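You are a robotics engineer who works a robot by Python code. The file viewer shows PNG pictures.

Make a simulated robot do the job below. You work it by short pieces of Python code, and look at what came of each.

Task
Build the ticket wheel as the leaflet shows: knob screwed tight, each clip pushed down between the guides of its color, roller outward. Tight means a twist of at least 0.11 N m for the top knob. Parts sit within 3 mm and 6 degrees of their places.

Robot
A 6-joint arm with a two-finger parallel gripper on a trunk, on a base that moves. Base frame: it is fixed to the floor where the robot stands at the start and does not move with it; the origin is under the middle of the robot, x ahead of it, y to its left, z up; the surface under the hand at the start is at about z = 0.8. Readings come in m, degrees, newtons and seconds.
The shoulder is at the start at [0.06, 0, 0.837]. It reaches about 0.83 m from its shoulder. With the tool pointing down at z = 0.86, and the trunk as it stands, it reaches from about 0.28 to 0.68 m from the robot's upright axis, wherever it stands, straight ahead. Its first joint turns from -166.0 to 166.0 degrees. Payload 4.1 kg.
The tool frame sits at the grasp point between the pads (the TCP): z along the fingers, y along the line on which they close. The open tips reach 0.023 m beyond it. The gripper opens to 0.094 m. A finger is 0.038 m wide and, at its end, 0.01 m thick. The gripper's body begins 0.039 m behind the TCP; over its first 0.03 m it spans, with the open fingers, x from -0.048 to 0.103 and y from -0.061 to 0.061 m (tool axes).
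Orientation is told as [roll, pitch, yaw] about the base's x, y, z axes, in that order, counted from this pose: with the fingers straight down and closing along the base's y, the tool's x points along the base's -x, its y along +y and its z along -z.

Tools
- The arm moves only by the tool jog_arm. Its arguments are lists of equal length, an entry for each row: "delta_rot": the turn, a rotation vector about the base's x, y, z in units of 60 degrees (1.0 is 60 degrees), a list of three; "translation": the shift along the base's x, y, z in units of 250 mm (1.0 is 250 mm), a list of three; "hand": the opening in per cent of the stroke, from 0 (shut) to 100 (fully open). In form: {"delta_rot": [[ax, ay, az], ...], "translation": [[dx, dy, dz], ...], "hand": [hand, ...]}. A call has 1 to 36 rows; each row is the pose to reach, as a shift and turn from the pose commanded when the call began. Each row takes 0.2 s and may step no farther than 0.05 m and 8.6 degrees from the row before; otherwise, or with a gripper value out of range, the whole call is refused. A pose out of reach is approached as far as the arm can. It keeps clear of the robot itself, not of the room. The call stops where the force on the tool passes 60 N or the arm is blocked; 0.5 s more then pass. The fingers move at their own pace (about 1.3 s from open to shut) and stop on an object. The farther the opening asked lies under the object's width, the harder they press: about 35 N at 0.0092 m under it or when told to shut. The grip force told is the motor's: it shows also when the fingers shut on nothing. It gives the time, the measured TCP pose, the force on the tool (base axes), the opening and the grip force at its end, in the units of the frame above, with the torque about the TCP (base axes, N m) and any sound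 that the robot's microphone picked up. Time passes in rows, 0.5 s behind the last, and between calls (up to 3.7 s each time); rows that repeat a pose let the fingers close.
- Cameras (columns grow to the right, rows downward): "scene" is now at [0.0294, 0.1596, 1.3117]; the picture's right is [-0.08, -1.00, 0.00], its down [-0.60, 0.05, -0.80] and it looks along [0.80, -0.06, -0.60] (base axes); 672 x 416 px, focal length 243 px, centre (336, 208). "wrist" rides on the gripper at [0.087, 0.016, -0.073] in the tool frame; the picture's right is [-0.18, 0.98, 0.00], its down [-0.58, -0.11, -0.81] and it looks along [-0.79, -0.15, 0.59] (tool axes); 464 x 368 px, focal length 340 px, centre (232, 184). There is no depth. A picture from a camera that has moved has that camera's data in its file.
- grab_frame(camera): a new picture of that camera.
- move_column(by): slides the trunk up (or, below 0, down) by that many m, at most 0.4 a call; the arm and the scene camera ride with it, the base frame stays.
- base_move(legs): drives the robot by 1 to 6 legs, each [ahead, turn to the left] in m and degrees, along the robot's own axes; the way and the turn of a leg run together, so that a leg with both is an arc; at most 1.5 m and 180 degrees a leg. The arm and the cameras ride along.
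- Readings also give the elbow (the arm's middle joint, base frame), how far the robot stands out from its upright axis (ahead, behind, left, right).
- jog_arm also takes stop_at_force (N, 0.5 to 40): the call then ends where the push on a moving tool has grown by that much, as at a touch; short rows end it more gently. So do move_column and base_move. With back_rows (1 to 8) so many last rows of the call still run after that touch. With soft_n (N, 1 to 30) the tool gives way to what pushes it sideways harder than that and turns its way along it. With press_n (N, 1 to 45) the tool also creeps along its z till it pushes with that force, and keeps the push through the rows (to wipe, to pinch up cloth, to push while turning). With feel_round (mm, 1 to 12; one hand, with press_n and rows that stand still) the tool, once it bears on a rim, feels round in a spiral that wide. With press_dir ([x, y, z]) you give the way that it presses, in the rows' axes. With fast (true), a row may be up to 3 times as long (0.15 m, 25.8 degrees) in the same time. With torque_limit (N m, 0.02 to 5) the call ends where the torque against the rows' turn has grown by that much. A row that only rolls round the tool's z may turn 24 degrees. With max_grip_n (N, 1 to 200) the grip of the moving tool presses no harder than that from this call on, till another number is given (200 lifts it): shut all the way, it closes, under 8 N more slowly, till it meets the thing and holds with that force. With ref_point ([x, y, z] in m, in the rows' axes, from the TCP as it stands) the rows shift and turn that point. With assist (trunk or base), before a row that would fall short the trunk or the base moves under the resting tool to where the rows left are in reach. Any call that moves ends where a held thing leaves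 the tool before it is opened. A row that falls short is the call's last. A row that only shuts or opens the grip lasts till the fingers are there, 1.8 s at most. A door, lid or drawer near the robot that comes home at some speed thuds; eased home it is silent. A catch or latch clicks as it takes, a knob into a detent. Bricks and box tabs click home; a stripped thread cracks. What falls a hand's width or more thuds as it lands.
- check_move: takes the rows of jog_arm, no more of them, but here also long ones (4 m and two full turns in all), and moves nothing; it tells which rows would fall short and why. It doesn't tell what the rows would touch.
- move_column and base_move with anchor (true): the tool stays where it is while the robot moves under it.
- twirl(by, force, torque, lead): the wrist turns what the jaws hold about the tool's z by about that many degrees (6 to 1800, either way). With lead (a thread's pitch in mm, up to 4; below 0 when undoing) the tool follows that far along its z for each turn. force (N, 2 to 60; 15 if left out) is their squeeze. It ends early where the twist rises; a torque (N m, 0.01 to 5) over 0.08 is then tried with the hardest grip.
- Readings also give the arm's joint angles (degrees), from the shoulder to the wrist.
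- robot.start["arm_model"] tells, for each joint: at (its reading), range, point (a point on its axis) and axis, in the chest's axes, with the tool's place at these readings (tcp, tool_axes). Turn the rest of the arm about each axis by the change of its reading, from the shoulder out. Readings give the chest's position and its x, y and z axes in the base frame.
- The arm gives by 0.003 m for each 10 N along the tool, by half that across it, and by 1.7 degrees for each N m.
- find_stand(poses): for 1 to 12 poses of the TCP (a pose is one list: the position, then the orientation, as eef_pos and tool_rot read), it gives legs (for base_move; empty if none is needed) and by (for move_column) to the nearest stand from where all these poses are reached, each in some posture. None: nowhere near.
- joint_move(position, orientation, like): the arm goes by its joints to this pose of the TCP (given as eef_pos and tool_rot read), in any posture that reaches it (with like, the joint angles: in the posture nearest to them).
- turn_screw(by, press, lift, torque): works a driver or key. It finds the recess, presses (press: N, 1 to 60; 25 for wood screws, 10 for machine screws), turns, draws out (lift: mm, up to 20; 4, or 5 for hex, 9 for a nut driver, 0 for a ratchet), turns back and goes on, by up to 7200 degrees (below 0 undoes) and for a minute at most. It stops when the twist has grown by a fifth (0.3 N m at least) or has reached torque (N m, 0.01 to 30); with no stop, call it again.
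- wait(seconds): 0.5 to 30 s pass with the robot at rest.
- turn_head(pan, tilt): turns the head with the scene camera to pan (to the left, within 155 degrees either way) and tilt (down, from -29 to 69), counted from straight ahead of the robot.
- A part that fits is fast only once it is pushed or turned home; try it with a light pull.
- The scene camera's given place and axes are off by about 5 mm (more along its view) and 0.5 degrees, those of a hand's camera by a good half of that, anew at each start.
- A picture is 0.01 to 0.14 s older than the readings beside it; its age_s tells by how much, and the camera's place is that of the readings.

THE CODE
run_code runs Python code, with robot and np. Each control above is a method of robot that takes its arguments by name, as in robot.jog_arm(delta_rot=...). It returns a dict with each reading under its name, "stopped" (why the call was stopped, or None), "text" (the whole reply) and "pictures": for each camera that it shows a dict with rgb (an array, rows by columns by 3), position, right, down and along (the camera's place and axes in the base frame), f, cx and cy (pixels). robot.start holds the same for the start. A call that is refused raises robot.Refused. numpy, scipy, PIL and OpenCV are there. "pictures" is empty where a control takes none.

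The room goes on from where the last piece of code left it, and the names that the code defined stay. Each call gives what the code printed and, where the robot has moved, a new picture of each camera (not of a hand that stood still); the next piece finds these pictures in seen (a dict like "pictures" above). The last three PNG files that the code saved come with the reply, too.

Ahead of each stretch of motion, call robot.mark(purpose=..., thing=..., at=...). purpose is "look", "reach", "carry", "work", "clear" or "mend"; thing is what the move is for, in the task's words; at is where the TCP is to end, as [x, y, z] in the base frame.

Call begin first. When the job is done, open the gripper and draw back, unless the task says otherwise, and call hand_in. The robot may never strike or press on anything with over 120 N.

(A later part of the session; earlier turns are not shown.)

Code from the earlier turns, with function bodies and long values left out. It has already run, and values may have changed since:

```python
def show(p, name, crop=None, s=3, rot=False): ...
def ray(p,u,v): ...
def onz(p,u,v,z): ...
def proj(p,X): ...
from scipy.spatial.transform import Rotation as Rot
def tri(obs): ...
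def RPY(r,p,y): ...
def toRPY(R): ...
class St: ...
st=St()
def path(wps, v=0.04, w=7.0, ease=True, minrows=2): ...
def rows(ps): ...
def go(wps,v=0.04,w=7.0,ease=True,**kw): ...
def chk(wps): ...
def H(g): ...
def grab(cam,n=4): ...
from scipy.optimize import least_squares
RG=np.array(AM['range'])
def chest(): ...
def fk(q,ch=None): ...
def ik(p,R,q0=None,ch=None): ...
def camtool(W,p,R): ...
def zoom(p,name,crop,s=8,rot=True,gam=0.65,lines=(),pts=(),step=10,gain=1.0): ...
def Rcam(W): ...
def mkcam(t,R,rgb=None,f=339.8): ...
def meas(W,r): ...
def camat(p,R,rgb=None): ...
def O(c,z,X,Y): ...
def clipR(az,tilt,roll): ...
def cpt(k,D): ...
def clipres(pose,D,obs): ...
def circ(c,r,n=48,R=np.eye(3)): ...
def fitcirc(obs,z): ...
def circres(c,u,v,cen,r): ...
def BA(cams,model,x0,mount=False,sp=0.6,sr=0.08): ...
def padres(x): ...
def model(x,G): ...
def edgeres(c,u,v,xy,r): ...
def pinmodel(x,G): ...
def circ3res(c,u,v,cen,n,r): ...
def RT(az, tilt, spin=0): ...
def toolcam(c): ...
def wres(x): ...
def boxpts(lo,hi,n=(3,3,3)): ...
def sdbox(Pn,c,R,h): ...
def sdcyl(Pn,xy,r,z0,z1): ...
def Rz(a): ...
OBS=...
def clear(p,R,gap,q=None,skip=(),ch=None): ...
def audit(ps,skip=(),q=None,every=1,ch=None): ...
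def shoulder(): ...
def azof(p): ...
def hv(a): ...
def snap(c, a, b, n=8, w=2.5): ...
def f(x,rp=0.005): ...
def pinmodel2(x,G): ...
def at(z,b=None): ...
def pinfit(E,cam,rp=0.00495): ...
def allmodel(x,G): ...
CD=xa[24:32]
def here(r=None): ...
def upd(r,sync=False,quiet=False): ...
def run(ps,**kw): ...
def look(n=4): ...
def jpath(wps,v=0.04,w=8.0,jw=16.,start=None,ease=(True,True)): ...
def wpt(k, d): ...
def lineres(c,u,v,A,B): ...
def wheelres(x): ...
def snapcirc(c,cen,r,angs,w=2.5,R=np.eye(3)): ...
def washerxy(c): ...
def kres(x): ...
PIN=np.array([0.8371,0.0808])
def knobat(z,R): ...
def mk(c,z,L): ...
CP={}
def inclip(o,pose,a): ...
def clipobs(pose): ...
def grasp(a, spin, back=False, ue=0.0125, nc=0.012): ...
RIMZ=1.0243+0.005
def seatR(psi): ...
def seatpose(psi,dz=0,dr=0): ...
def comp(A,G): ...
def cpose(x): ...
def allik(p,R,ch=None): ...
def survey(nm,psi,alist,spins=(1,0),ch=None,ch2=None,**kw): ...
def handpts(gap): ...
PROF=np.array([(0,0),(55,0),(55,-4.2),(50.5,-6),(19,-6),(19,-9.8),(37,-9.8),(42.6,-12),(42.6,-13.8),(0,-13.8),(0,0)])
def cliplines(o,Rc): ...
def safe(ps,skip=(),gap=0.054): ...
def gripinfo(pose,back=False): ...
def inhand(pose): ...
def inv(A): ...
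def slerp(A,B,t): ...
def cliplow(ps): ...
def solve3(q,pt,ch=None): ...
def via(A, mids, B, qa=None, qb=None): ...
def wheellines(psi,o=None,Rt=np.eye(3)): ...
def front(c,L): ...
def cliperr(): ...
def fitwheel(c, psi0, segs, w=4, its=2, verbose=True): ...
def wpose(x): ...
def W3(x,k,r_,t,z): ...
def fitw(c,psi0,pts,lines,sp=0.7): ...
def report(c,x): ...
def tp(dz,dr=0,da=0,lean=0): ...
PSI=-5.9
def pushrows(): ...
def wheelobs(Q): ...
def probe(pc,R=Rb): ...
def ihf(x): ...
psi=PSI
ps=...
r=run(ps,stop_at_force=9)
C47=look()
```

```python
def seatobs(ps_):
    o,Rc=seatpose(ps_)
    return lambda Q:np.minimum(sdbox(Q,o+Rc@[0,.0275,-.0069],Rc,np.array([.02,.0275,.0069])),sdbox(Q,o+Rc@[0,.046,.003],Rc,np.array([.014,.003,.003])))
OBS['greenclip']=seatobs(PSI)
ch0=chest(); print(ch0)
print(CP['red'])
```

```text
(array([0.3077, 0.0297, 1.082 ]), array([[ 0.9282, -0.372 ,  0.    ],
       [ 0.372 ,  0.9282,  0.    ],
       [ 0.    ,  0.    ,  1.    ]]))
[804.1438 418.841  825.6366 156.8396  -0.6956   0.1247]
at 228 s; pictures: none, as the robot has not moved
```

```python
for back in (0,0.07,0.11,0.15):
    ch2=(ch0[0]-back*ch0[1][:,0],ch0[1]); print('back',back)
    survey('red',PSI+180,(20,25,30,35),(1,),ch0,ch2,ue=0.0132,nc=0.0118)
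print(RG)
```

```text
back 0
red spin 1 a 20 pick [[-13.0, 68.0, 56.0, 18.0, 68.0, 50.0], [-13.0, 68.0, 56.0, -162.0, -68.0, -130.0]] [(1.4, 'fingers', 'board'), (13.4, 'fingers', 'table'), (57.6, 'body', 'board')] 
     place [] [(62.0, 'body', 'wheel'), (104.8, 'cam', 'wheel')]
red spin 1 a 25 pick [[-12.0, 70.0, 52.0, 21.0, 73.0, 48.0], [-12.0, 70.0, 52.0, -159.0, -73.0, -132.0]] [(1.3, 'fingers', 'board'), (13.3, 'fingers', 'table'), (53.8, 'fingers', 'strip')] 
     place [] [(62.0, 'body', 'wheel'), (110.7, 'cam', 'wheel')]
red spin 1 a 30 pick [[-11.0, 73.0, 48.0, 24.0, 78.0, 47.0], [-11.0, 73.0, 48.0, -156.0, -78.0, -133.0]] [(1.3, 'fingers', 'board'), (13.3, 'fingers', 'table'), (51.6, 'fingers', 'strip')] 
     place [] [(62.1, 'body', 'wheel'), (115.8, 'cam', 'wheel')]
red spin 1 a 35 pick [[-10.0, 76.0, 43.0, 28.0, 83.0, 46.0], [-10.0, 76.0, 43.0, -152.0, -83.0, -134.0]] [(1.3, 'fingers', 'board'), (13.3, 'fingers', 'table'), (48.5, 'body', 'board')] 
     place [] [(62.1, 'body', 'wheel'), (120.4, 'cam', 'wheel')]
back 0.07
red spin 1 a 20 pick [[-13.0, 68.0, 56.0, 18.0, 68.0, 50.0], [-13.0, 68.0, 56.0, -162.0, -68.0, -130.0]] [(1.4, 'fingers', 'board'), (13.4, 'fingers', 'table'), (57.6, 'body', 'board')] 
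     place [[3.0, 6.0, 145.0, 34.0, -45.0, -16.0], [3.0, 6.0, 145.0, -146.0, 45.0, 164.0]] [(62.0, 'body', 'wheel'), (85.2, 'wrist', 'wheel')]
red spin 1 a 25 pick [[-12.0, 70.0, 52.0, 21.0, 73.0, 48.0], [-12.0, 70.0, 52.0, -159.0, -73.0, -132.0]] [(1.3, 'fingers', 'board'), (13.3, 'fingers', 'table'), (53.8, 'fingers', 'strip')] 
     place [[4.0, 5.0, 144.0, 37.0, -38.0, -20.0], [4.0, 5.0, 144.0, -143.0, 38.0, 160.0]] [(62.0, 'body', 'wheel'), (85.1, 'wrist', 'wheel')]
red spin 1 a 30 pick [[-11.0, 73.0, 48.0, 24.0, 78.0, 47.0], [-11.0, 73.0, 48.0, -156.0, -78.0, -133.0]] [(1.3, 'fingers', 'board'), (13.3, 'fingers', 'table'), (51.6, 'fingers', 'strip')] 
     place [[4.0, 3.0, 142.0, 43.0, -31.0, -26.0], [4.0, 3.0, 142.0, -137.0, 31.0, 154.0]] [(62.1, 'body', 'wheel'), (85.1, 'wrist', 'wheel')]
red spin 1 a 35 pick [[-10.0, 76.0, 43.0, 28.0, 83.0, 46.0], [-10.0, 76.0, 43.0, -152.0, -83.0, -134.0]] [(1.3, 'fingers', 'board'), (13.3, 'fingers', 'table'), (48.5, 'body', 'board')] 
     place [[5.0, 2.0, 140.0, 52.0, -24.0, -36.0], [5.0, 2.0, 140.0, -128.0, 24.0, 144.0]] [(62.1, 'body', 'wheel'), (85.1, 'wrist', 'wheel')]
back 0.11
red spin 1 a 20 pick [[-13.0, 68.0, 56.0, 18.0, 68.0, 50.0], [-13.0, 68.0, 56.0, -162.0, -68.0, -130.0]] [(1.4, 'fingers', 'board'), (13.4, 'fingers', 'table'), (57.6, 'body', 'board')] 
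     place [[3.0, 12.0, 137.0, 36.0, -43.0, -19.0], [3.0, 12.0, 137.0, -144.0, 43.0, 161.0]] [(62.0, 'body', 'wheel'), (85.2, 'wrist', 'wheel')]
red spin 1 a 25 pick [[-12.0, 70.0, 52.0, 21.0, 73.0, 48.0], [-12.0, 70.0, 52.0, -159.0, -73.0, -132.0]] [(1.3, 'fingers', 'board'), (13.3, 'fingers', 'table'), (53.8, 'fingers', 'strip')] 
     place [[3.0, 10.0, 136.0, 40.0, -36.0, -23.0], [3.0, 10.0, 136.0, -140.0, 36.0, 157.0]] [(62.0, 'body', 'wheel'), (85.1, 'wrist', 'wheel')]
red spin 1 a 30 pick [[-11.0, 73.0, 48.0, 24.0, 78.0, 47.0], [-11.0, 73.0, 48.0, -156.0, -78.0, -133.0]] [(1.3, 'fingers', 'board'), (13.3, 'fingers', 'table'), (51.6, 'fingers', 'strip')] 
     place [[4.0, 9.0, 135.0, 46.0, -29.0, -29.0], [4.0, 9.0, 135.0, -134.0, 29.0, 151.0]] [(62.1, 'body', 'wheel'), (85.1, 'wrist', 'wheel')]
red spin 1 a 35 pick [[-10.0, 76.0, 43.0, 28.0, 83.0, 46.0], [-10.0, 76.0, 43.0, -152.0, -83.0, -134.0]] [(1.3, 'fingers', 'board'), (13.3, 'fingers', 'table'), (48.5, 'body', 'board')] 
     place [[4.0, 8.0, 133.0, -124.0, 23.0, 140.0], [4.0, 8.0, 133.0, 56.0, -23.0, -40.0]] [(62.1, 'body', 'wheel'), (85.1, 'wrist', 'wheel')]
back 0.15
red spin 1 a 20 pick [[-13.0, 68.0, 56.0, 18.0, 68.0, 50.0], [-13.0, 68.0, 56.0, -162.0, -68.0, -130.0]] [(1.4, 'fingers', 'board'), (13.4, 'fingers', 'table'), (57.6, 'body', 'board')] 
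     place [[2.0, 17.0, 129.0, 38.0, -41.0, -21.0], [2.0, 17.0, 129.0, -142.0, 41.0, 159.0]] [(62.0, 'body', 'wheel'), (85.2, 'wrist', 'wheel')]
red spin 1 a 25 pick [[-12.0, 70.0, 52.0, 21.0, 73.0, 48.0], [-12.0, 70.0, 52.0, -159.0, -73.0, -132.0]] [(1.3, 'fingers', 'board'), (13.3, 'fingers', 'table'), (53.8, 'fingers', 'strip')] 
     place [[3.0, 16.0, 128.0, -137.0, 34.0, 154.0], [3.0, 16.0, 128.0, 43.0, -34.0, -26.0]] [(62.0, 'body', 'wheel'), (85.1, 'wrist', 'wheel')]
red spin 1 a 30 pick [[-11.0, 73.0, 48.0, 24.0, 78.0, 47.0], [-11.0, 73.0, 48.0, -156.0, -78.0, -133.0]] [(1.3, 'fingers', 'board'), (13.3, 'fingers', 'table'), (51.6, 'fingers', 'strip')] 
     place [[3.0, 15.0, 126.0, 50.0, -28.0, -34.0], [3.0, 15.0, 126.0, -130.0, 28.0, 146.0]] [(62.1, 'body', 'wheel'), (85.1, 'wrist', 'wheel')]
red spin 1 a 35 pick [[-10.0, 76.0, 43.0, 28.0, 83.0, 46.0], [-10.0, 76.0, 43.0, -152.0, -83.0, -134.0]] [(1.3, 'fingers', 'board'), (13.3, 'fingers', 'table'), (48.5, 'body', 'board')] 
     place [[4.0, 14.0, 124.0, -119.0, 22.0, 135.0], [4.0, 14.0, 124.0, 61.0, -22.0, -45.0]] [(62.1, 'body', 'wheel'), (85.1, 'wrist', 'wheel')]
[[-164.  164.]
 [ -84.  118.]
 [   0.    0.]
 [   2.  147.]
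 [-164.  164.]
 [-115.  115.]
 [-172.  172.]]
at 228 s; pictures: none, as the robot has not moved
```

```python
G=grasp(30,1,ue=0.0132,nc=0.0118)
pg,Rg=comp(cpose(CP['red']),G); print(pg)
qg=[-11,73,0,48,24,78,47]
A=(st.p+[0,0,0.085],st.R,H(0.056)); B=(pg+[0,0,0.035],Rg,H(0.056))
W=[(st.p+[0,0,0.05],st.R,H(0.056))]+via(A,[(np.array([0.885,0.17,1.17]),0.2),(np.array([0.835,0.33,1.12]),0.6),(np.array([pg[0]+0.002,pg[1]-0.008,0.97]),0.9)],B,qb=qg)
ps=jpath(W,v=0.04)
safe(ps,gap=0.056)
for p,R,h in ps: print(p.round(3),np.degrees(Rot.from_matrix(R@st.R.T).as_rotvec()).round(0))
```

```text
[0.8014 0.42   0.8432]
18 every row is in reach [-11.  68.   0.  50.  24.  80.  48.] [9.8, 32.5, 68.0, 86.3, 90.2, 88.4, 79.3, 79.5, 93.1, 111.4, 124.7, 124.2, 128.8, 134.0, 101.4, 62.7, 35.8, 24.7] (24.7, 'fingers', 'red')
[0.914 0.073 1.071] [-0. -0. -0.]
[0.914 0.073 1.104] [-0. -0.  0.]
[0.913 0.075 1.144] [ 1.  0. -0.]
[0.903 0.108 1.161] [ 4.  2. -0.]
[0.892 0.146 1.168] [7. 3. 1.]
[0.881 0.183 1.17 ] [10.  6.  1.]
[0.87  0.22  1.164] [13. 11.  1.]
[0.859 0.257 1.154] [16. 16.  1.]
[0.848 0.292 1.141] [18. 22.  0.]
[0.837 0.326 1.123] [20. 29. -1.]
[0.826 0.354 1.098] [21. 36. -2.]
[0.818 0.376 1.066] [20. 43. -4.]
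[0.81  0.393 1.032] [20. 49. -6.]
[0.805 0.407 0.995] [19. 54. -8.]
[0.803 0.414 0.957] [ 18.  59. -11.]
[0.802 0.418 0.918] [ 18.  63. -13.]
[0.801 0.42  0.89 ] [ 17.  66. -15.]
[0.801 0.42  0.878] [ 17.  67. -15.]
at 228 s; pictures: scene, wrist
```

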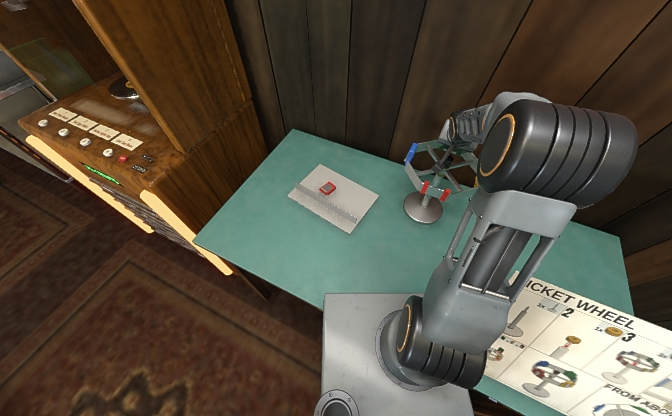

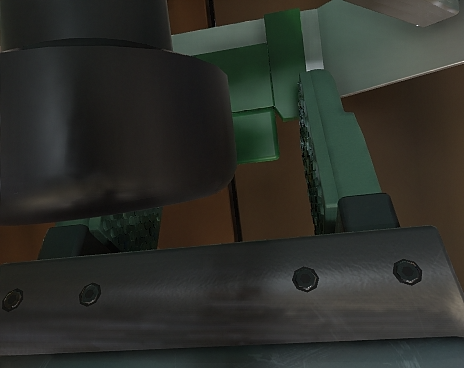

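```python
s1=(st.p+[0,0,0.007],st.R,H(0.056))
A=(st.p+[0,0,0.068],st.R,H(0.056))
W=[(st.p+[0,0,0.045],st.R,H(0.056))]+via(A,[(np.array([0.885,0.17,1.14]),0.2),(np.array([0.835,0.33,1.085]),0.6),(np.array([pg[0]+0.002,pg[1]-0.008,0.955]),0.9)],B,qb=qg)
ps=[s1]+jpath(W,v=0.04,start=s1)
ok=safe(ps,gap=0.056)
q=None; cl=[]
for p,R,h in ps:
    q,e=ik(p,R,q); cl.append(clear(p,R,0.056,q)[0][0])
if ok and min(cl[3:-1])>30:
    robot.mark(purpose='clear',thing='green clip',at=[float(v) for v in A[0]])
    robot.mark(purpose='reach',thing='red clip',at=[float(v) for v in pg])
    r=run(ps)
    C48=look(); zoom(C48,'a.png',(0,0,464,368),2.4,gain=1.0,lines=cliplines(*cpose(CP['red'])),step=20); gripinfo(cpose(CP['red']))
```

```text
18 every row is in reach [-11.  68.   0.  50.  24.  80.  48.] [7.3, 13.2, 37.3, 59.6, 64.2, 66.2, 53.1, 48.8, 63.5, 84.4, 103.5, 109.8, 119.9, 129.5, 99.1, 61.5, 35.5, 24.7] (24.7, 'fingers', 'red')
stop: None | pos [0.7994 0.421  0.8767] err mm [-2.   0.9 -1.5] deg [-0.1  0.2  0.1] F [0.2, 0.0, 0.1] M [-0.01, 0.01, 0.03] gap 0.0558 gf 0.0 q [-11.1, 68.1, 0.0, 51.2, 24.5, 79.4, 47.6] {}
finger corner in clip [-0.1 -0.3 21.7] edge at guide u -42.7
at 232 s; pictures: scene, wrist, a.png
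```

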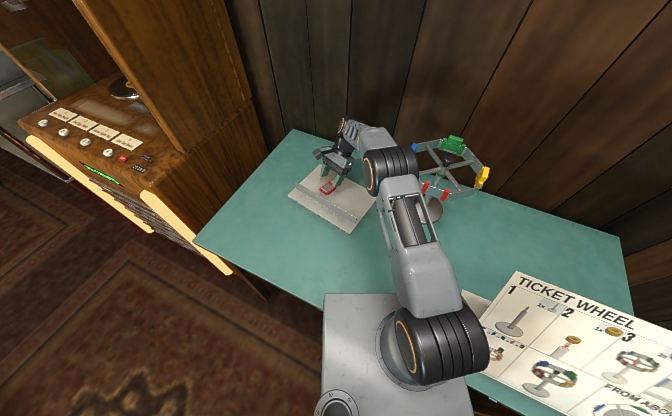

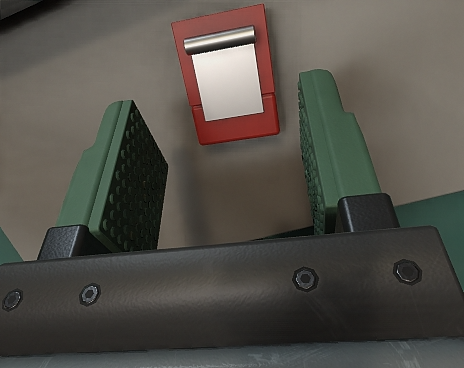

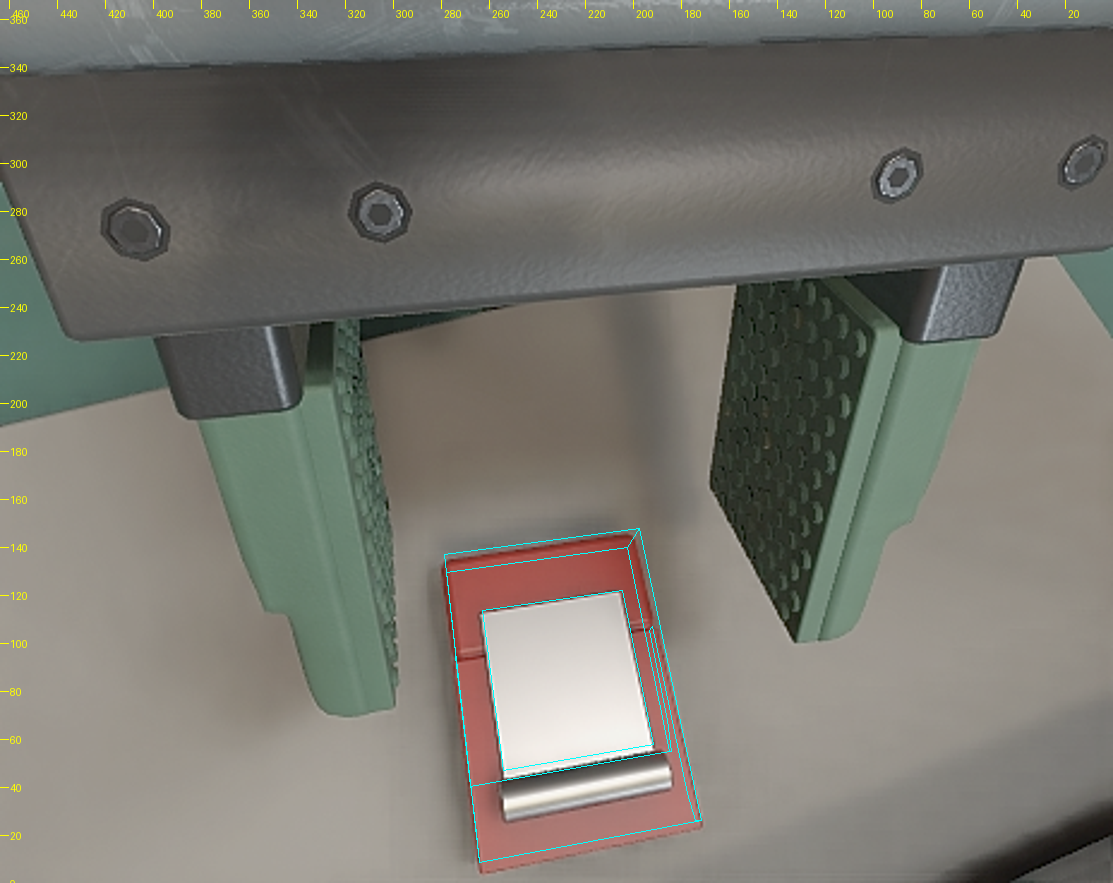

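```python
o,Rc=cpose(CP['red']); CP['red'][:3]+=Rc[:,1]*0.8
pg,Rg=comp(cpose(CP['red']),G)
ps=[(pg+[0,0,z],Rg,H(0.056)) for z in (0.029,0.023,0.017,0.012,0.007,0.004,0.002,0.0008,0.0004)]
r=run(ps,stop_at_force=4); gripinfo(cpose(CP['red']))
C49=look(); zoom(C49,'a.png',(100,0,360,260),4,gain=1.0,lines=cliplines(*cpose(CP['red'])),step=20)
S=grab('scene'); zoom(S,'b.png',(395,115,515,235),8,rot=False,lines=wheellines(PSI))
```

```text
stop: None | pos [0.8006 0.4188 0.8439] err mm [-0.1 -1.5  0.3] deg [-0.1  0.2  0. ] F [0.0, -0.6, -0.4] M [-0.02, 0.03, 0.02] gap 0.0558 gf 0.1 q [-10.9, 72.3, 0.0, 49.1, 24.6, 77.5, 46.6] {}
finger corner in clip [ -1.5  -2.7 -11.1] edge at guide u 11.5
at 235 s; pictures: scene, wrist, a.png, b.png
```

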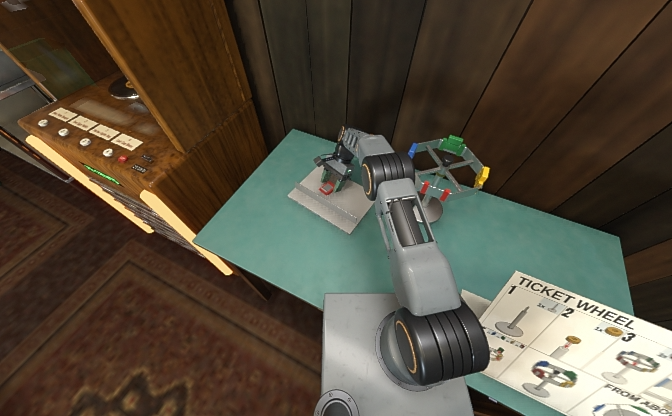

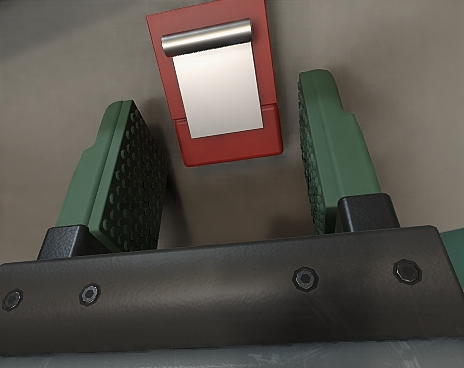

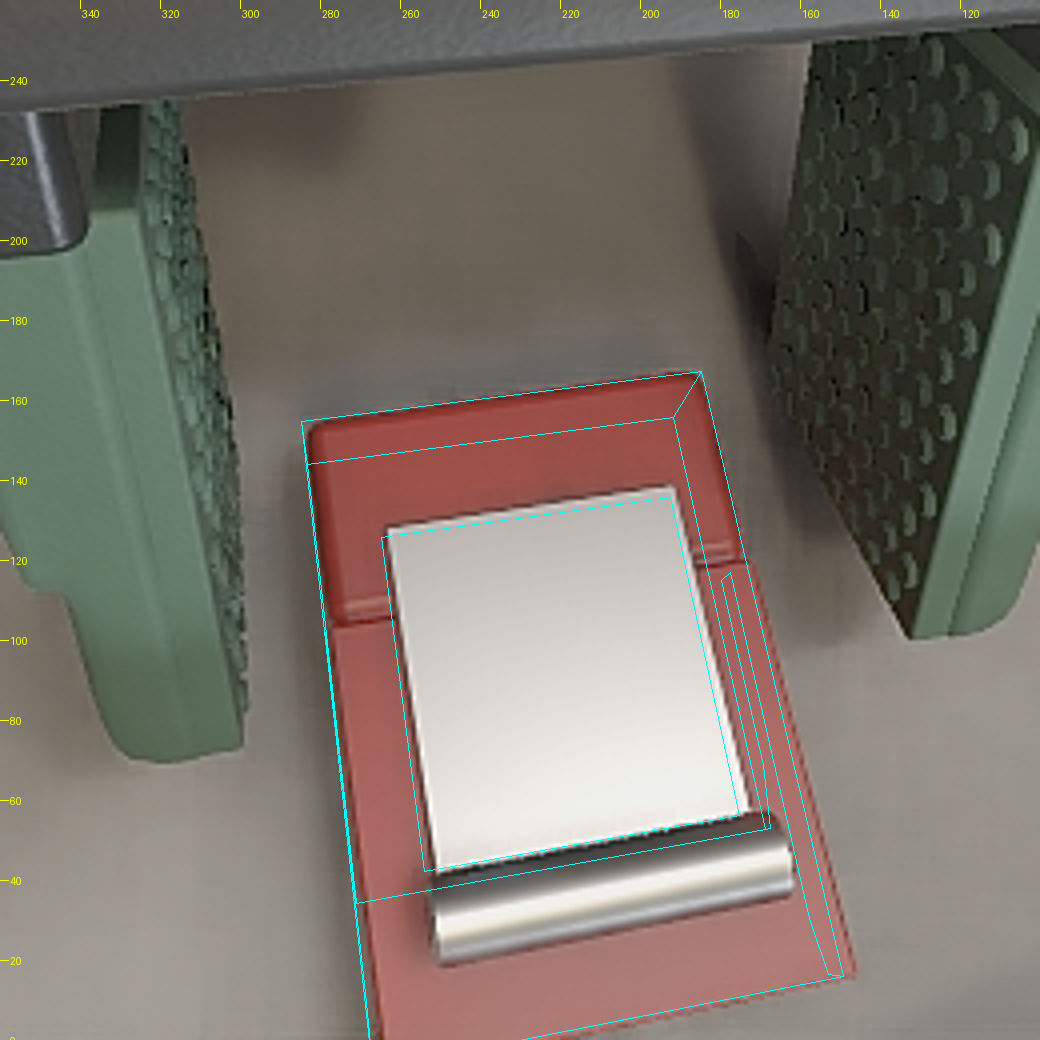

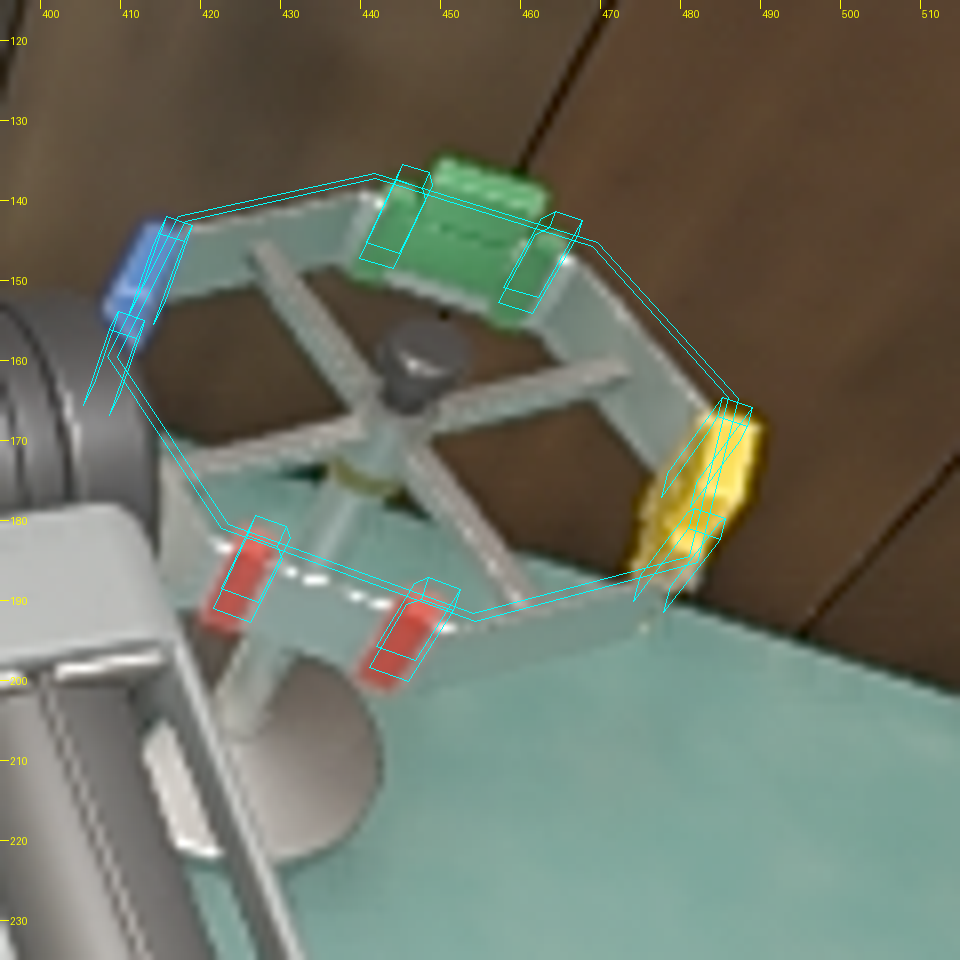

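```python
o,Rc=cpose(CP['red'])
p1=st.p+Rc[:,1]*0.0011+Rc[:,0]*0.0006
r=run([(p1,Rg,H(0.050)),(p1,Rg,0),(p1,Rg,0)],max_grip_n=35); gripinfo(cpose(CP['red']))
IH=inhand(cpose(CP['red'])); print(IH)
C50=look(); zoom(C50,'a.png',(100,0,360,260),4,gain=1.0,lines=cliplines(*comp(here(),IH)),step=20)
```

```text
stop: None | pos [0.8002 0.4224 0.8434] err mm [ 0.3  1.  -0.2] deg [-0.1  0.2  0.1] F [-1.3, -0.1, 0.1] M [-0.06, -0.04, 0.03] gap 0.0387 gf 35.0 q [-11.2, 72.5, 0.0, 48.7, 24.6, 77.6, 46.9] {'mean force': [0.12, -0.33, 0.11]}
finger corner in clip [  1.6  -0.9 -11.6] edge at guide u 14.0
(array([-0.0124,  0.    ,  0.0135]), array([[ 0.    ,  0.865 ,  0.5017],
       [ 1.    ,  0.    ,  0.    ],
       [ 0.    ,  0.5017, -0.865 ]]))
at 236 s; pictures: scene, wrist, a.png
```

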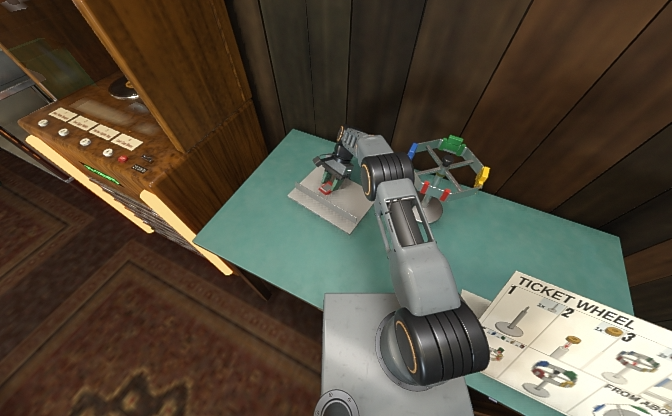

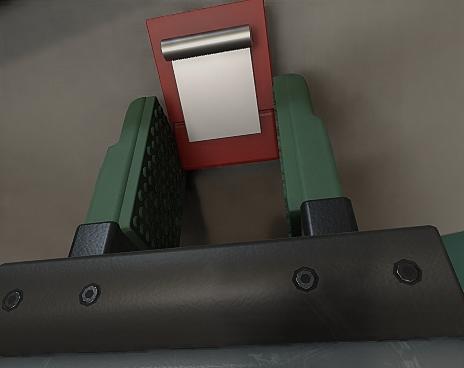

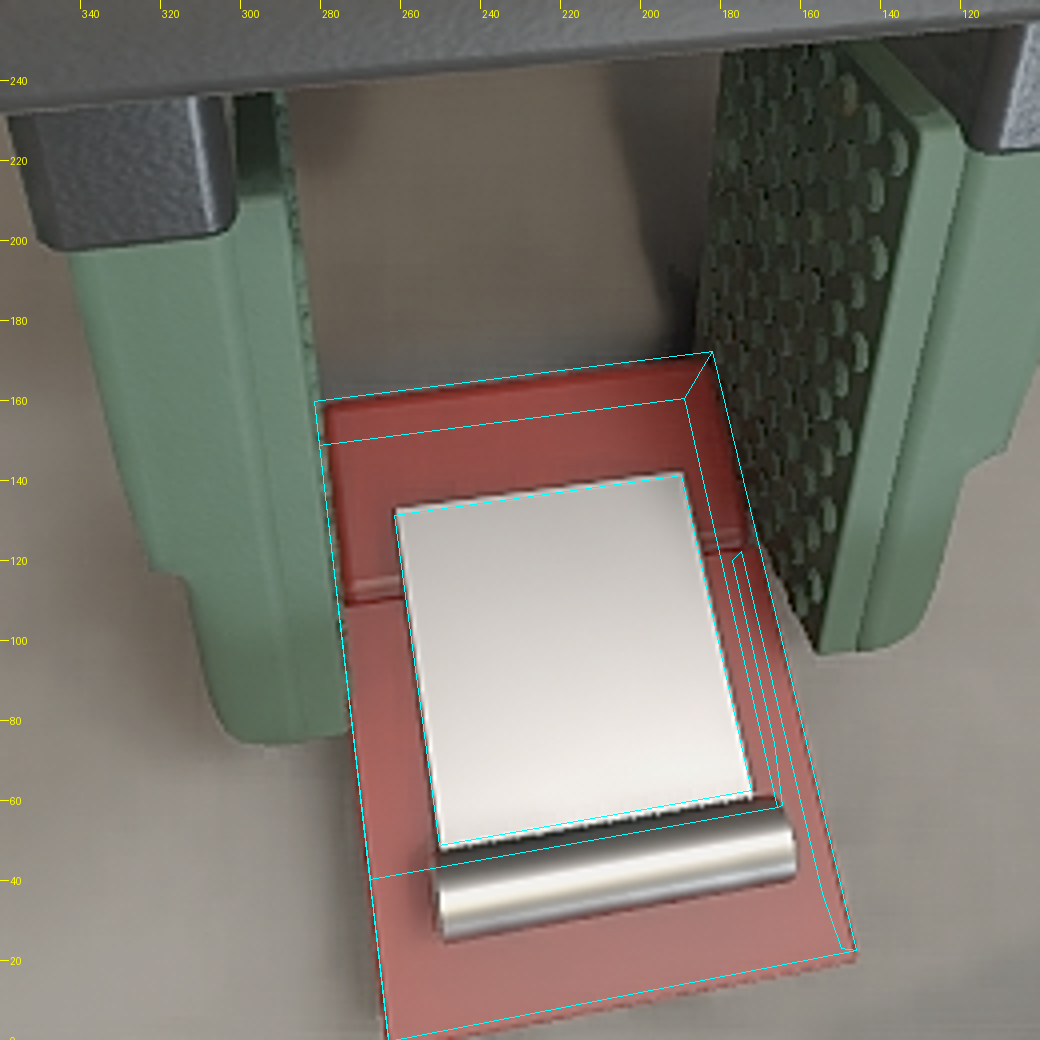

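```python
IH=(IH[0]+IH[1][:,1]*0.0004,IH[1])
del OBS['red']; psi=PSI+180
robot.mark(purpose='carry',thing='red clip',at=[float(v) for v in tp(0)[0]])
s1=(st.p+[0,0,0.006],st.R,0)
A=(st.p+[0,0,0.04],st.R,0)
qa,_=ik(A[0],A[1]); 
ch2=(ch0[0]-0.10*ch0[1][:,0],ch0[1])
Bp=tp(0.05); qb,e=ik(Bp[0],Bp[1],[4,8,0,134,48,-29,-31],ch2); print(qa.round(),qb.round(),e)
pm=st.p+[0.0,-0.035,0.13]
qm=solve3(qa+(qb-qa)*0.15,pm); Rm=Rot.from_matrix(fk(qm)[1]).as_matrix()
ps=[s1]+jpath([A+(qa,),(pm,Rm,0,qm)],v=0.035,start=s1)
ok=safe(ps,gap=0.04); print(cliplow(ps))
if ok:
    r=run(ps)
    if not r['stopped'] and r['finger_gap']>0.035:
        r=robot.base_move(legs=[[-0.10,0]]); upd(r,sync=True); print(r['text'])
    C51=look(); zoom(C51,'a.png',(100,0,360,260),4,gain=1.0,lines=cliplines(*comp(here(),IH)),step=20)
```

```text
[-11.  68.   0.  51.  24.  80.  48.] [  4.   0.   0. 134.  61. -24. -46.] 6.07272736236654e-13
7 every row is in reach [-7. 45.  0. 77. 30. 64. 34.] [7.7, 21.8, 49.0, 77.7, 99.5, 100.0, 96.1] (49.0, 'fingers', 'board')
[(5, 'board'), (19, 'board'), (31, 'strip'), (48, 'strip'), (71, 'strip'), (85, 'strip'), (91, 'strip')]
stop: None | pos [0.7996 0.3863 0.9718] err mm [-0.3 -0.  -1.8] deg [-0.2  0.  -0. ] F [-0.7, -0.3, -0.2] M [-0.01, -0.03, -0.01] gap 0.0387 gf 35.3 q [-7.3, 44.9, 0.0, 77.0, 29.6, 64.2, 34.0] {}
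stop: None | pos [0.7047 0.3481 0.9718] err mm [0. 0. 0.] deg [0. 0. 0.] F [-0.2, -0.5, -0.2] M [0.04, -0.03, -0.01] gap 0.0387 gf 34.9 q [-7.4, 44.9, 0.0, 76.9, 29.5, 64.3, 34.0] {}
time_s: 239.3
eef_pos: [0.7047, 0.3478, 0.9719]
tool_rot: [16.2, 21.3, -16.4]
ft_force: [-0.2, -0.5, -0.2]
moment: [0.04, -0.03, -0.01]
finger_gap: 0.0387
grip_force: 34.9
joint angles: [-7.4, 44.9, 0.0, 76.9, 29.5, 64.3, 34.0]
elbow: [0.4836, 0.134, 1.2774]
trunk travel left (down, up): [-0.512, 0.078]
robot x, y, heading: [0.2129, -0.0063, 21.8]
stands out: [0.653, 0.258, 0.277, 0.268]
chest position: [0.2135, -0.0077, 1.0813]
chest axes: [[0.9284, 0.3716, 0.0004], [-0.3716, 0.9284, -0.0001], [-0.0004, -0.0001, 1.0]]
head pan, tilt: [0.1, 55.9]
at 239 s; pictures: scene, wrist, a.png
```

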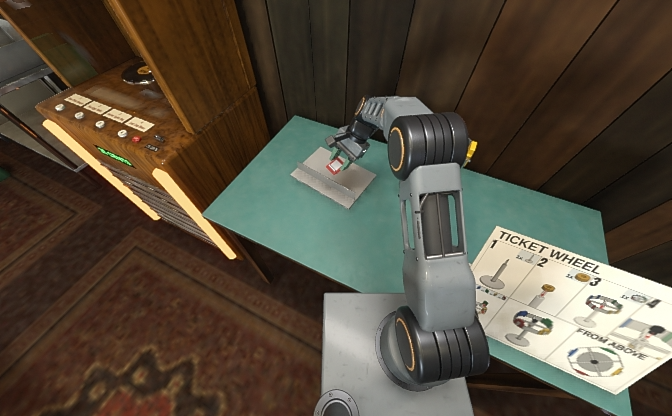

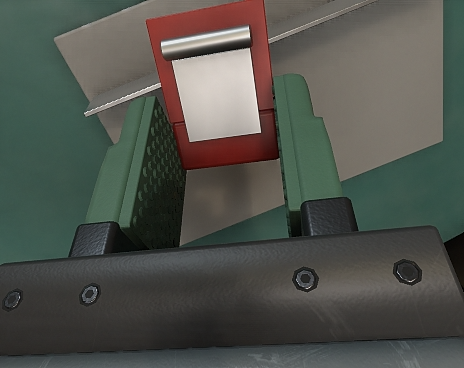

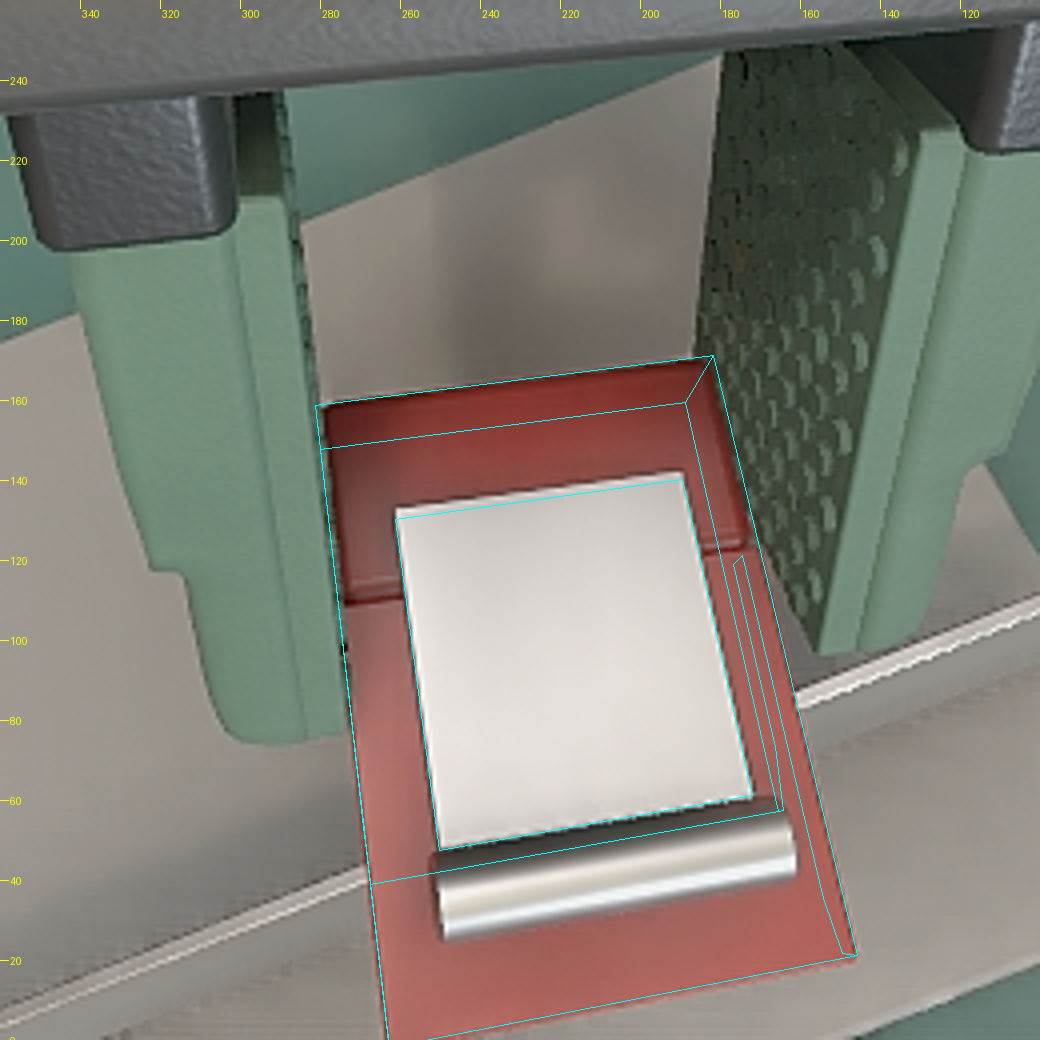

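```python
print(CD)
Bp=tp(0.031,0.028); qb,e=ik(Bp[0],Bp[1],[4,8,0,134,48,-29,-31]); print(Bp[0],qb.round(),e)
cam=camat(Bp[0],Bp[1],C51['rgb'])
zoom(cam,'a.png',(0,0,464,368),2,lines=front(cam,wheellines(PSI)),step=20)
qa=np.array(st.last['joint angles'])
W=via((st.p,st.R,0),[(np.array([0.675,0.25,1.04]),0.42),(np.array([0.672,0.15,1.075]),0.82)],Bp,qa=qa,qb=qb)[1:]
ps=jpath(W,v=0.035,w=7.5,jw=10)
safe(ps,gap=0.04); print(cliplow(ps))
q=qa
for p,R,h in ps:
    q,e=ik(p,R,q); print(p.round(3),q.round(0),round(e,2))
```

```text
[39.4208 53.6166 13.6757 18.9396 42.353  27.6501 12.3316 41.1945]
[0.6841 0.0966 1.0757] [  1.  -1.   0. 140.  57. -27. -39.] 2.5603748850010917e-13
15 every row is in reach [  1.  -1.   0. 140.  57. -27. -39.] [73.1, 69.4, 68.8, 67.3, 63.4, 61.2, 68.8, 66.0, 52.4, 42.3, 45.6, 47.1, 44.3, 41.1, 39.6] (39.6, 'fingers', 'wheel')
[(87, 'strip'), (98, 'strip'), (108, 'strip'), (115, 'strip'), (122, 'strip'), (106, 'wheel'), (90, 'wheel'), (74, 'wheel'), (60, 'wheel'), (48, 'wheel'), (40, 'wheel'), (35, 'wheel'), (27, 'wheel'), (20, 'wheel'), (17, 'wheel')]
[0.701 0.34  0.978] [-7. 42.  0. 81. 30. 61. 32.] 0.0
[0.695 0.324 0.991] [-6. 36.  0. 90. 32. 55. 26.] 0.0
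[0.687 0.305 1.006] [-5. 29.  0. 98. 35. 47. 20.] 0.0
[0.681 0.287 1.019] [ -4.  23.   0. 106.  37.  40.  15.] 0.0
[0.677 0.269 1.03 ] [ -3.  17.   0. 112.  39.  33.   9.] 0.0
[0.675 0.251 1.04 ] [ -2.  13.   0. 118.  41.  26.   3.] 0.0
[0.674 0.233 1.048] [ -2.   9.   0. 122.  43.  19.  -2.] 0.0
[0.673 0.215 1.057] [ -1.   5.   0. 127.  45.  12.  -8.] 0.0
[0.673 0.197 1.064] [ -1.   2.   0. 130.  47.   6. -13.] 0.0
[0.672 0.178 1.071] [ -1.  -0.   0. 134.  49.  -1. -18.] 0.0
[0.672 0.159 1.074] [ -0.  -2.   0. 136.  51.  -8. -24.] 0.0
[0.673 0.138 1.075] [ -0.  -3.   0. 139.  53. -15. -29.] 0.0
[0.678 0.118 1.076] [  1.  -2.   0. 140.  55. -21. -34.] 0.0
[0.682 0.103 1.076] [  1.  -1.   0. 140.  56. -25. -38.] 0.0
[0.684 0.097 1.076] [  1.  -1.   0. 140.  57. -27. -39.] 0.0
at 239 s; pictures: scene, wrist, a.png
```

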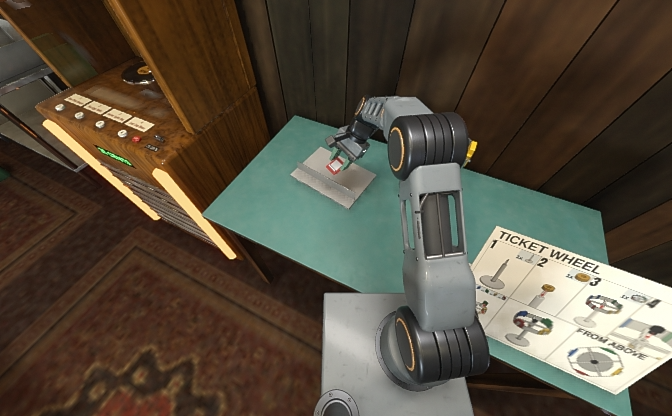

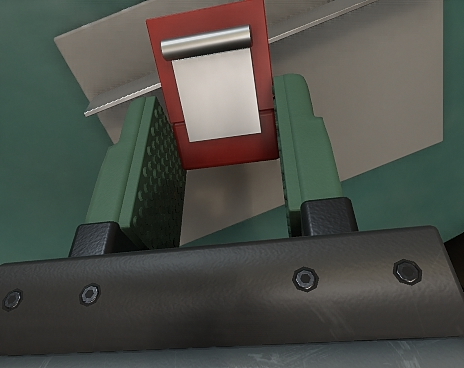

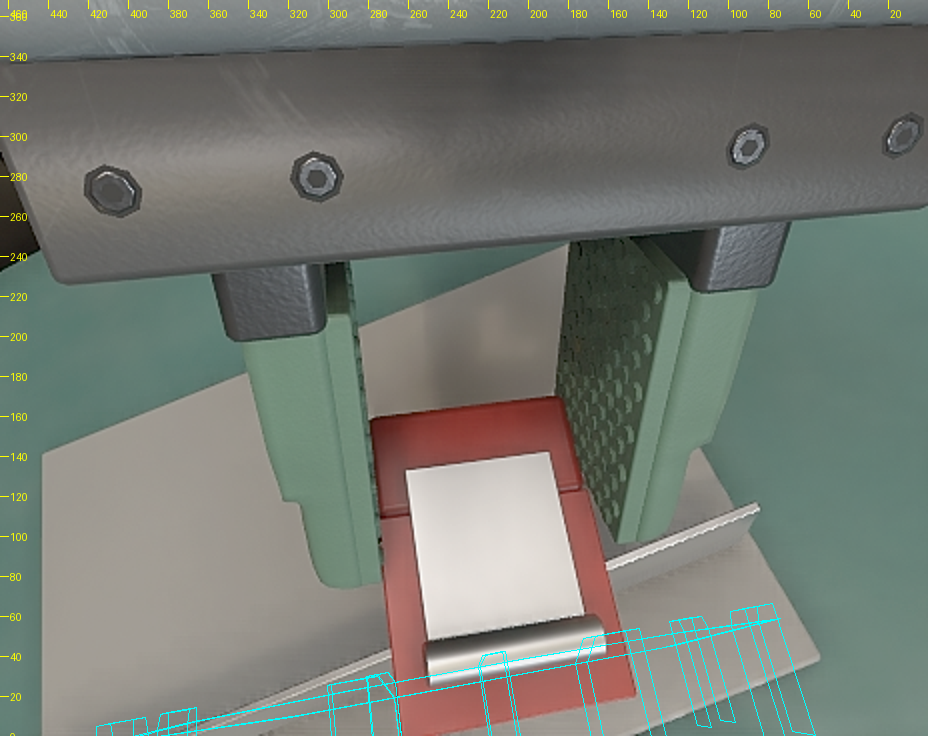

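```python
r=run(ps); cliperr()
C52=look(); zoom(C52,'a.png',(40,0,424,200),3,gain=1.2,lines=front(C52,wheellines(PSI)+cliplines(*comp(here(),IH))+cliplines(*seatpose(PSI-90))+cliplines(*seatpose(PSI+90))),step=20)
zoom(C52,'b.png',(120,0,330,100),6,gain=1.2,step=10)
```

```text
stop: None | pos [0.6839 0.0962 1.0745] err mm [-0.2 -0.4 -1.2] deg [-0.1  0.1  0. ] F [0.6, -0.2, -1.3] M [0.0, -0.01, -0.02] gap 0.0387 gf 34.8 q [1.5, -0.7, 0.0, 139.7, 56.2, -27.4, -39.2] {}
clip: side -0.5  above seat 29.8  outward 28.3 mm [ 0.1 -0.   0.1]
at 243 s; pictures: scene, wrist, a.png, b.png
```

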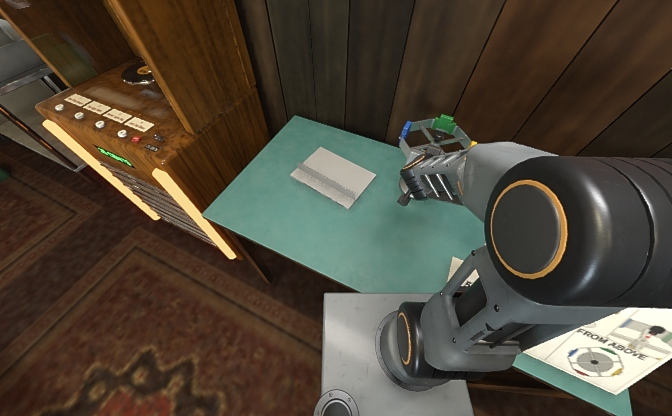

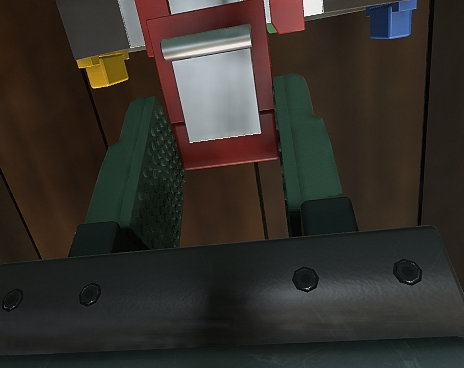

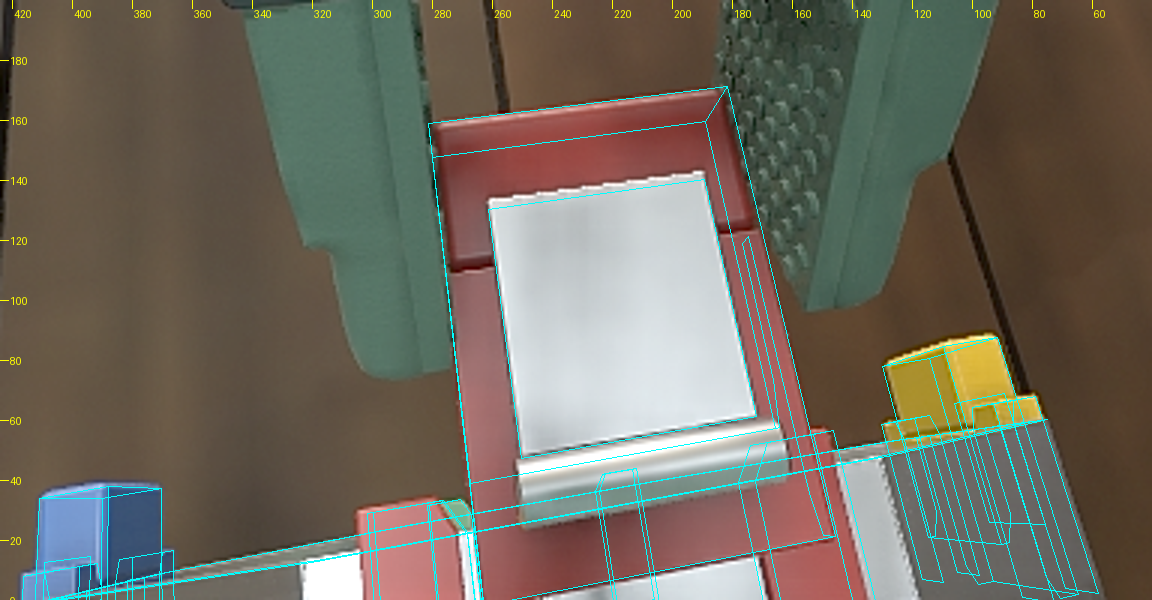

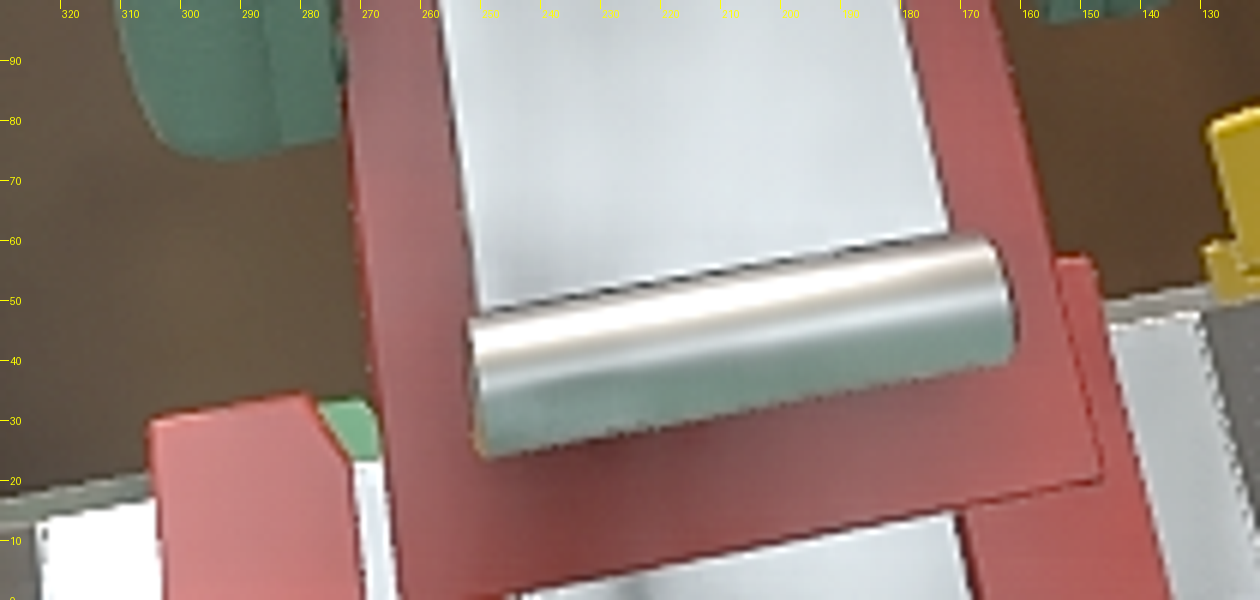

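```python
b=101.5*np.tan(np.pi/8)
obs=[((148,420),(105,-33.8,4.8)),((307,393),(105,-23.6,4.8)),((352,462),(105,-20.6,0)),((1092,256),(105,33.8,4.8)),((37,520),(101.5,-b,0)),((1198,311),(101.5,b,0))]
def res(x):
    out=[]
    for (X,Y),m in obs:
        P=np.r_[PIN,RIMZ]+Rz(psi)@(np.array(m)+x[:3])/1000
        out+=list(proj(C52,P)-np.array([330-X/6,100-Y/6]))
    return np.array(out)
print(res(np.zeros(3)).round(1))
s=least_squares(res,np.zeros(3)); print(s.x.round(2),s.fun.round(1)); print(PROF); print(seatR(psi)[:,0],Rz(psi)[:,1])
```

```text
[-3.7 -1.2 -2.1 -1.3 -3.2 -1.1 -1.9 -0.9 -3.6 -0.7 -2.  -0.4]
[ 1.14 -1.15  0.57] [-0.4 -0.3  1.  -0.3 -0.2 -0.2  0.   0.2 -0.3  0.1 -0.1  0.6]
[[  0.    0. ]
 [ 55.    0. ]
 [ 55.   -4.2]
 [ 50.5  -6. ]
 [ 19.   -6. ]
 [ 19.   -9.8]
 [ 37.   -9.8]
 [ 42.6 -12. ]
 [ 42.6 -13.8]
 [  0.  -13.8]
 [  0.    0. ]]
[0.1028 0.9947 0.    ] [-0.1028 -0.9947  0.    ]
at 243 s; pictures: none, as the robot has not moved
```

```python
DA,DR=0.0011,0.0008
ps=[tp(0.036,0.023,DA),tp(0.042,0.014,DA),tp(0.045,0.006,DA),tp(0.045,0.002,DA),tp(0.043,DR+0.0004,DA),tp(0.040,DR+0.0004,DA),tp(0.037,DR+0.0004,DA)]
r=run(ps,stop_at_force=4); cliperr()
C53=look(); zoom(C53,'a.png',(120,0,330,100),6,gain=1.2,lines=front(C53,wheellines(PSI,np.r_[PIN,RIMZ]+Rz(psi)@[DR,-DA,0.0006])+cliplines(*comp(here(),IH))),step=20)
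zoom(C53,'b.png',(120,0,330,100),6,gain=1.2,step=10)
```

```text
stop: None | pos [0.7117 0.095  1.081 ] err mm [ 0.8  0.  -0.7] deg [-0.1  0.1  0.1] F [0.1, 0.1, -0.5] M [0.02, 0.0, -0.01] gap 0.0387 gf 35.1 q [3.6, 2.4, 0.0, 134.6, 56.2, -25.1, -41.0] {}
clip: side 1.2  above seat 36.3  outward 0.5 mm [ 0.1 -0.1  0.1]
at 245 s; pictures: scene, wrist, a.png, b.png
```

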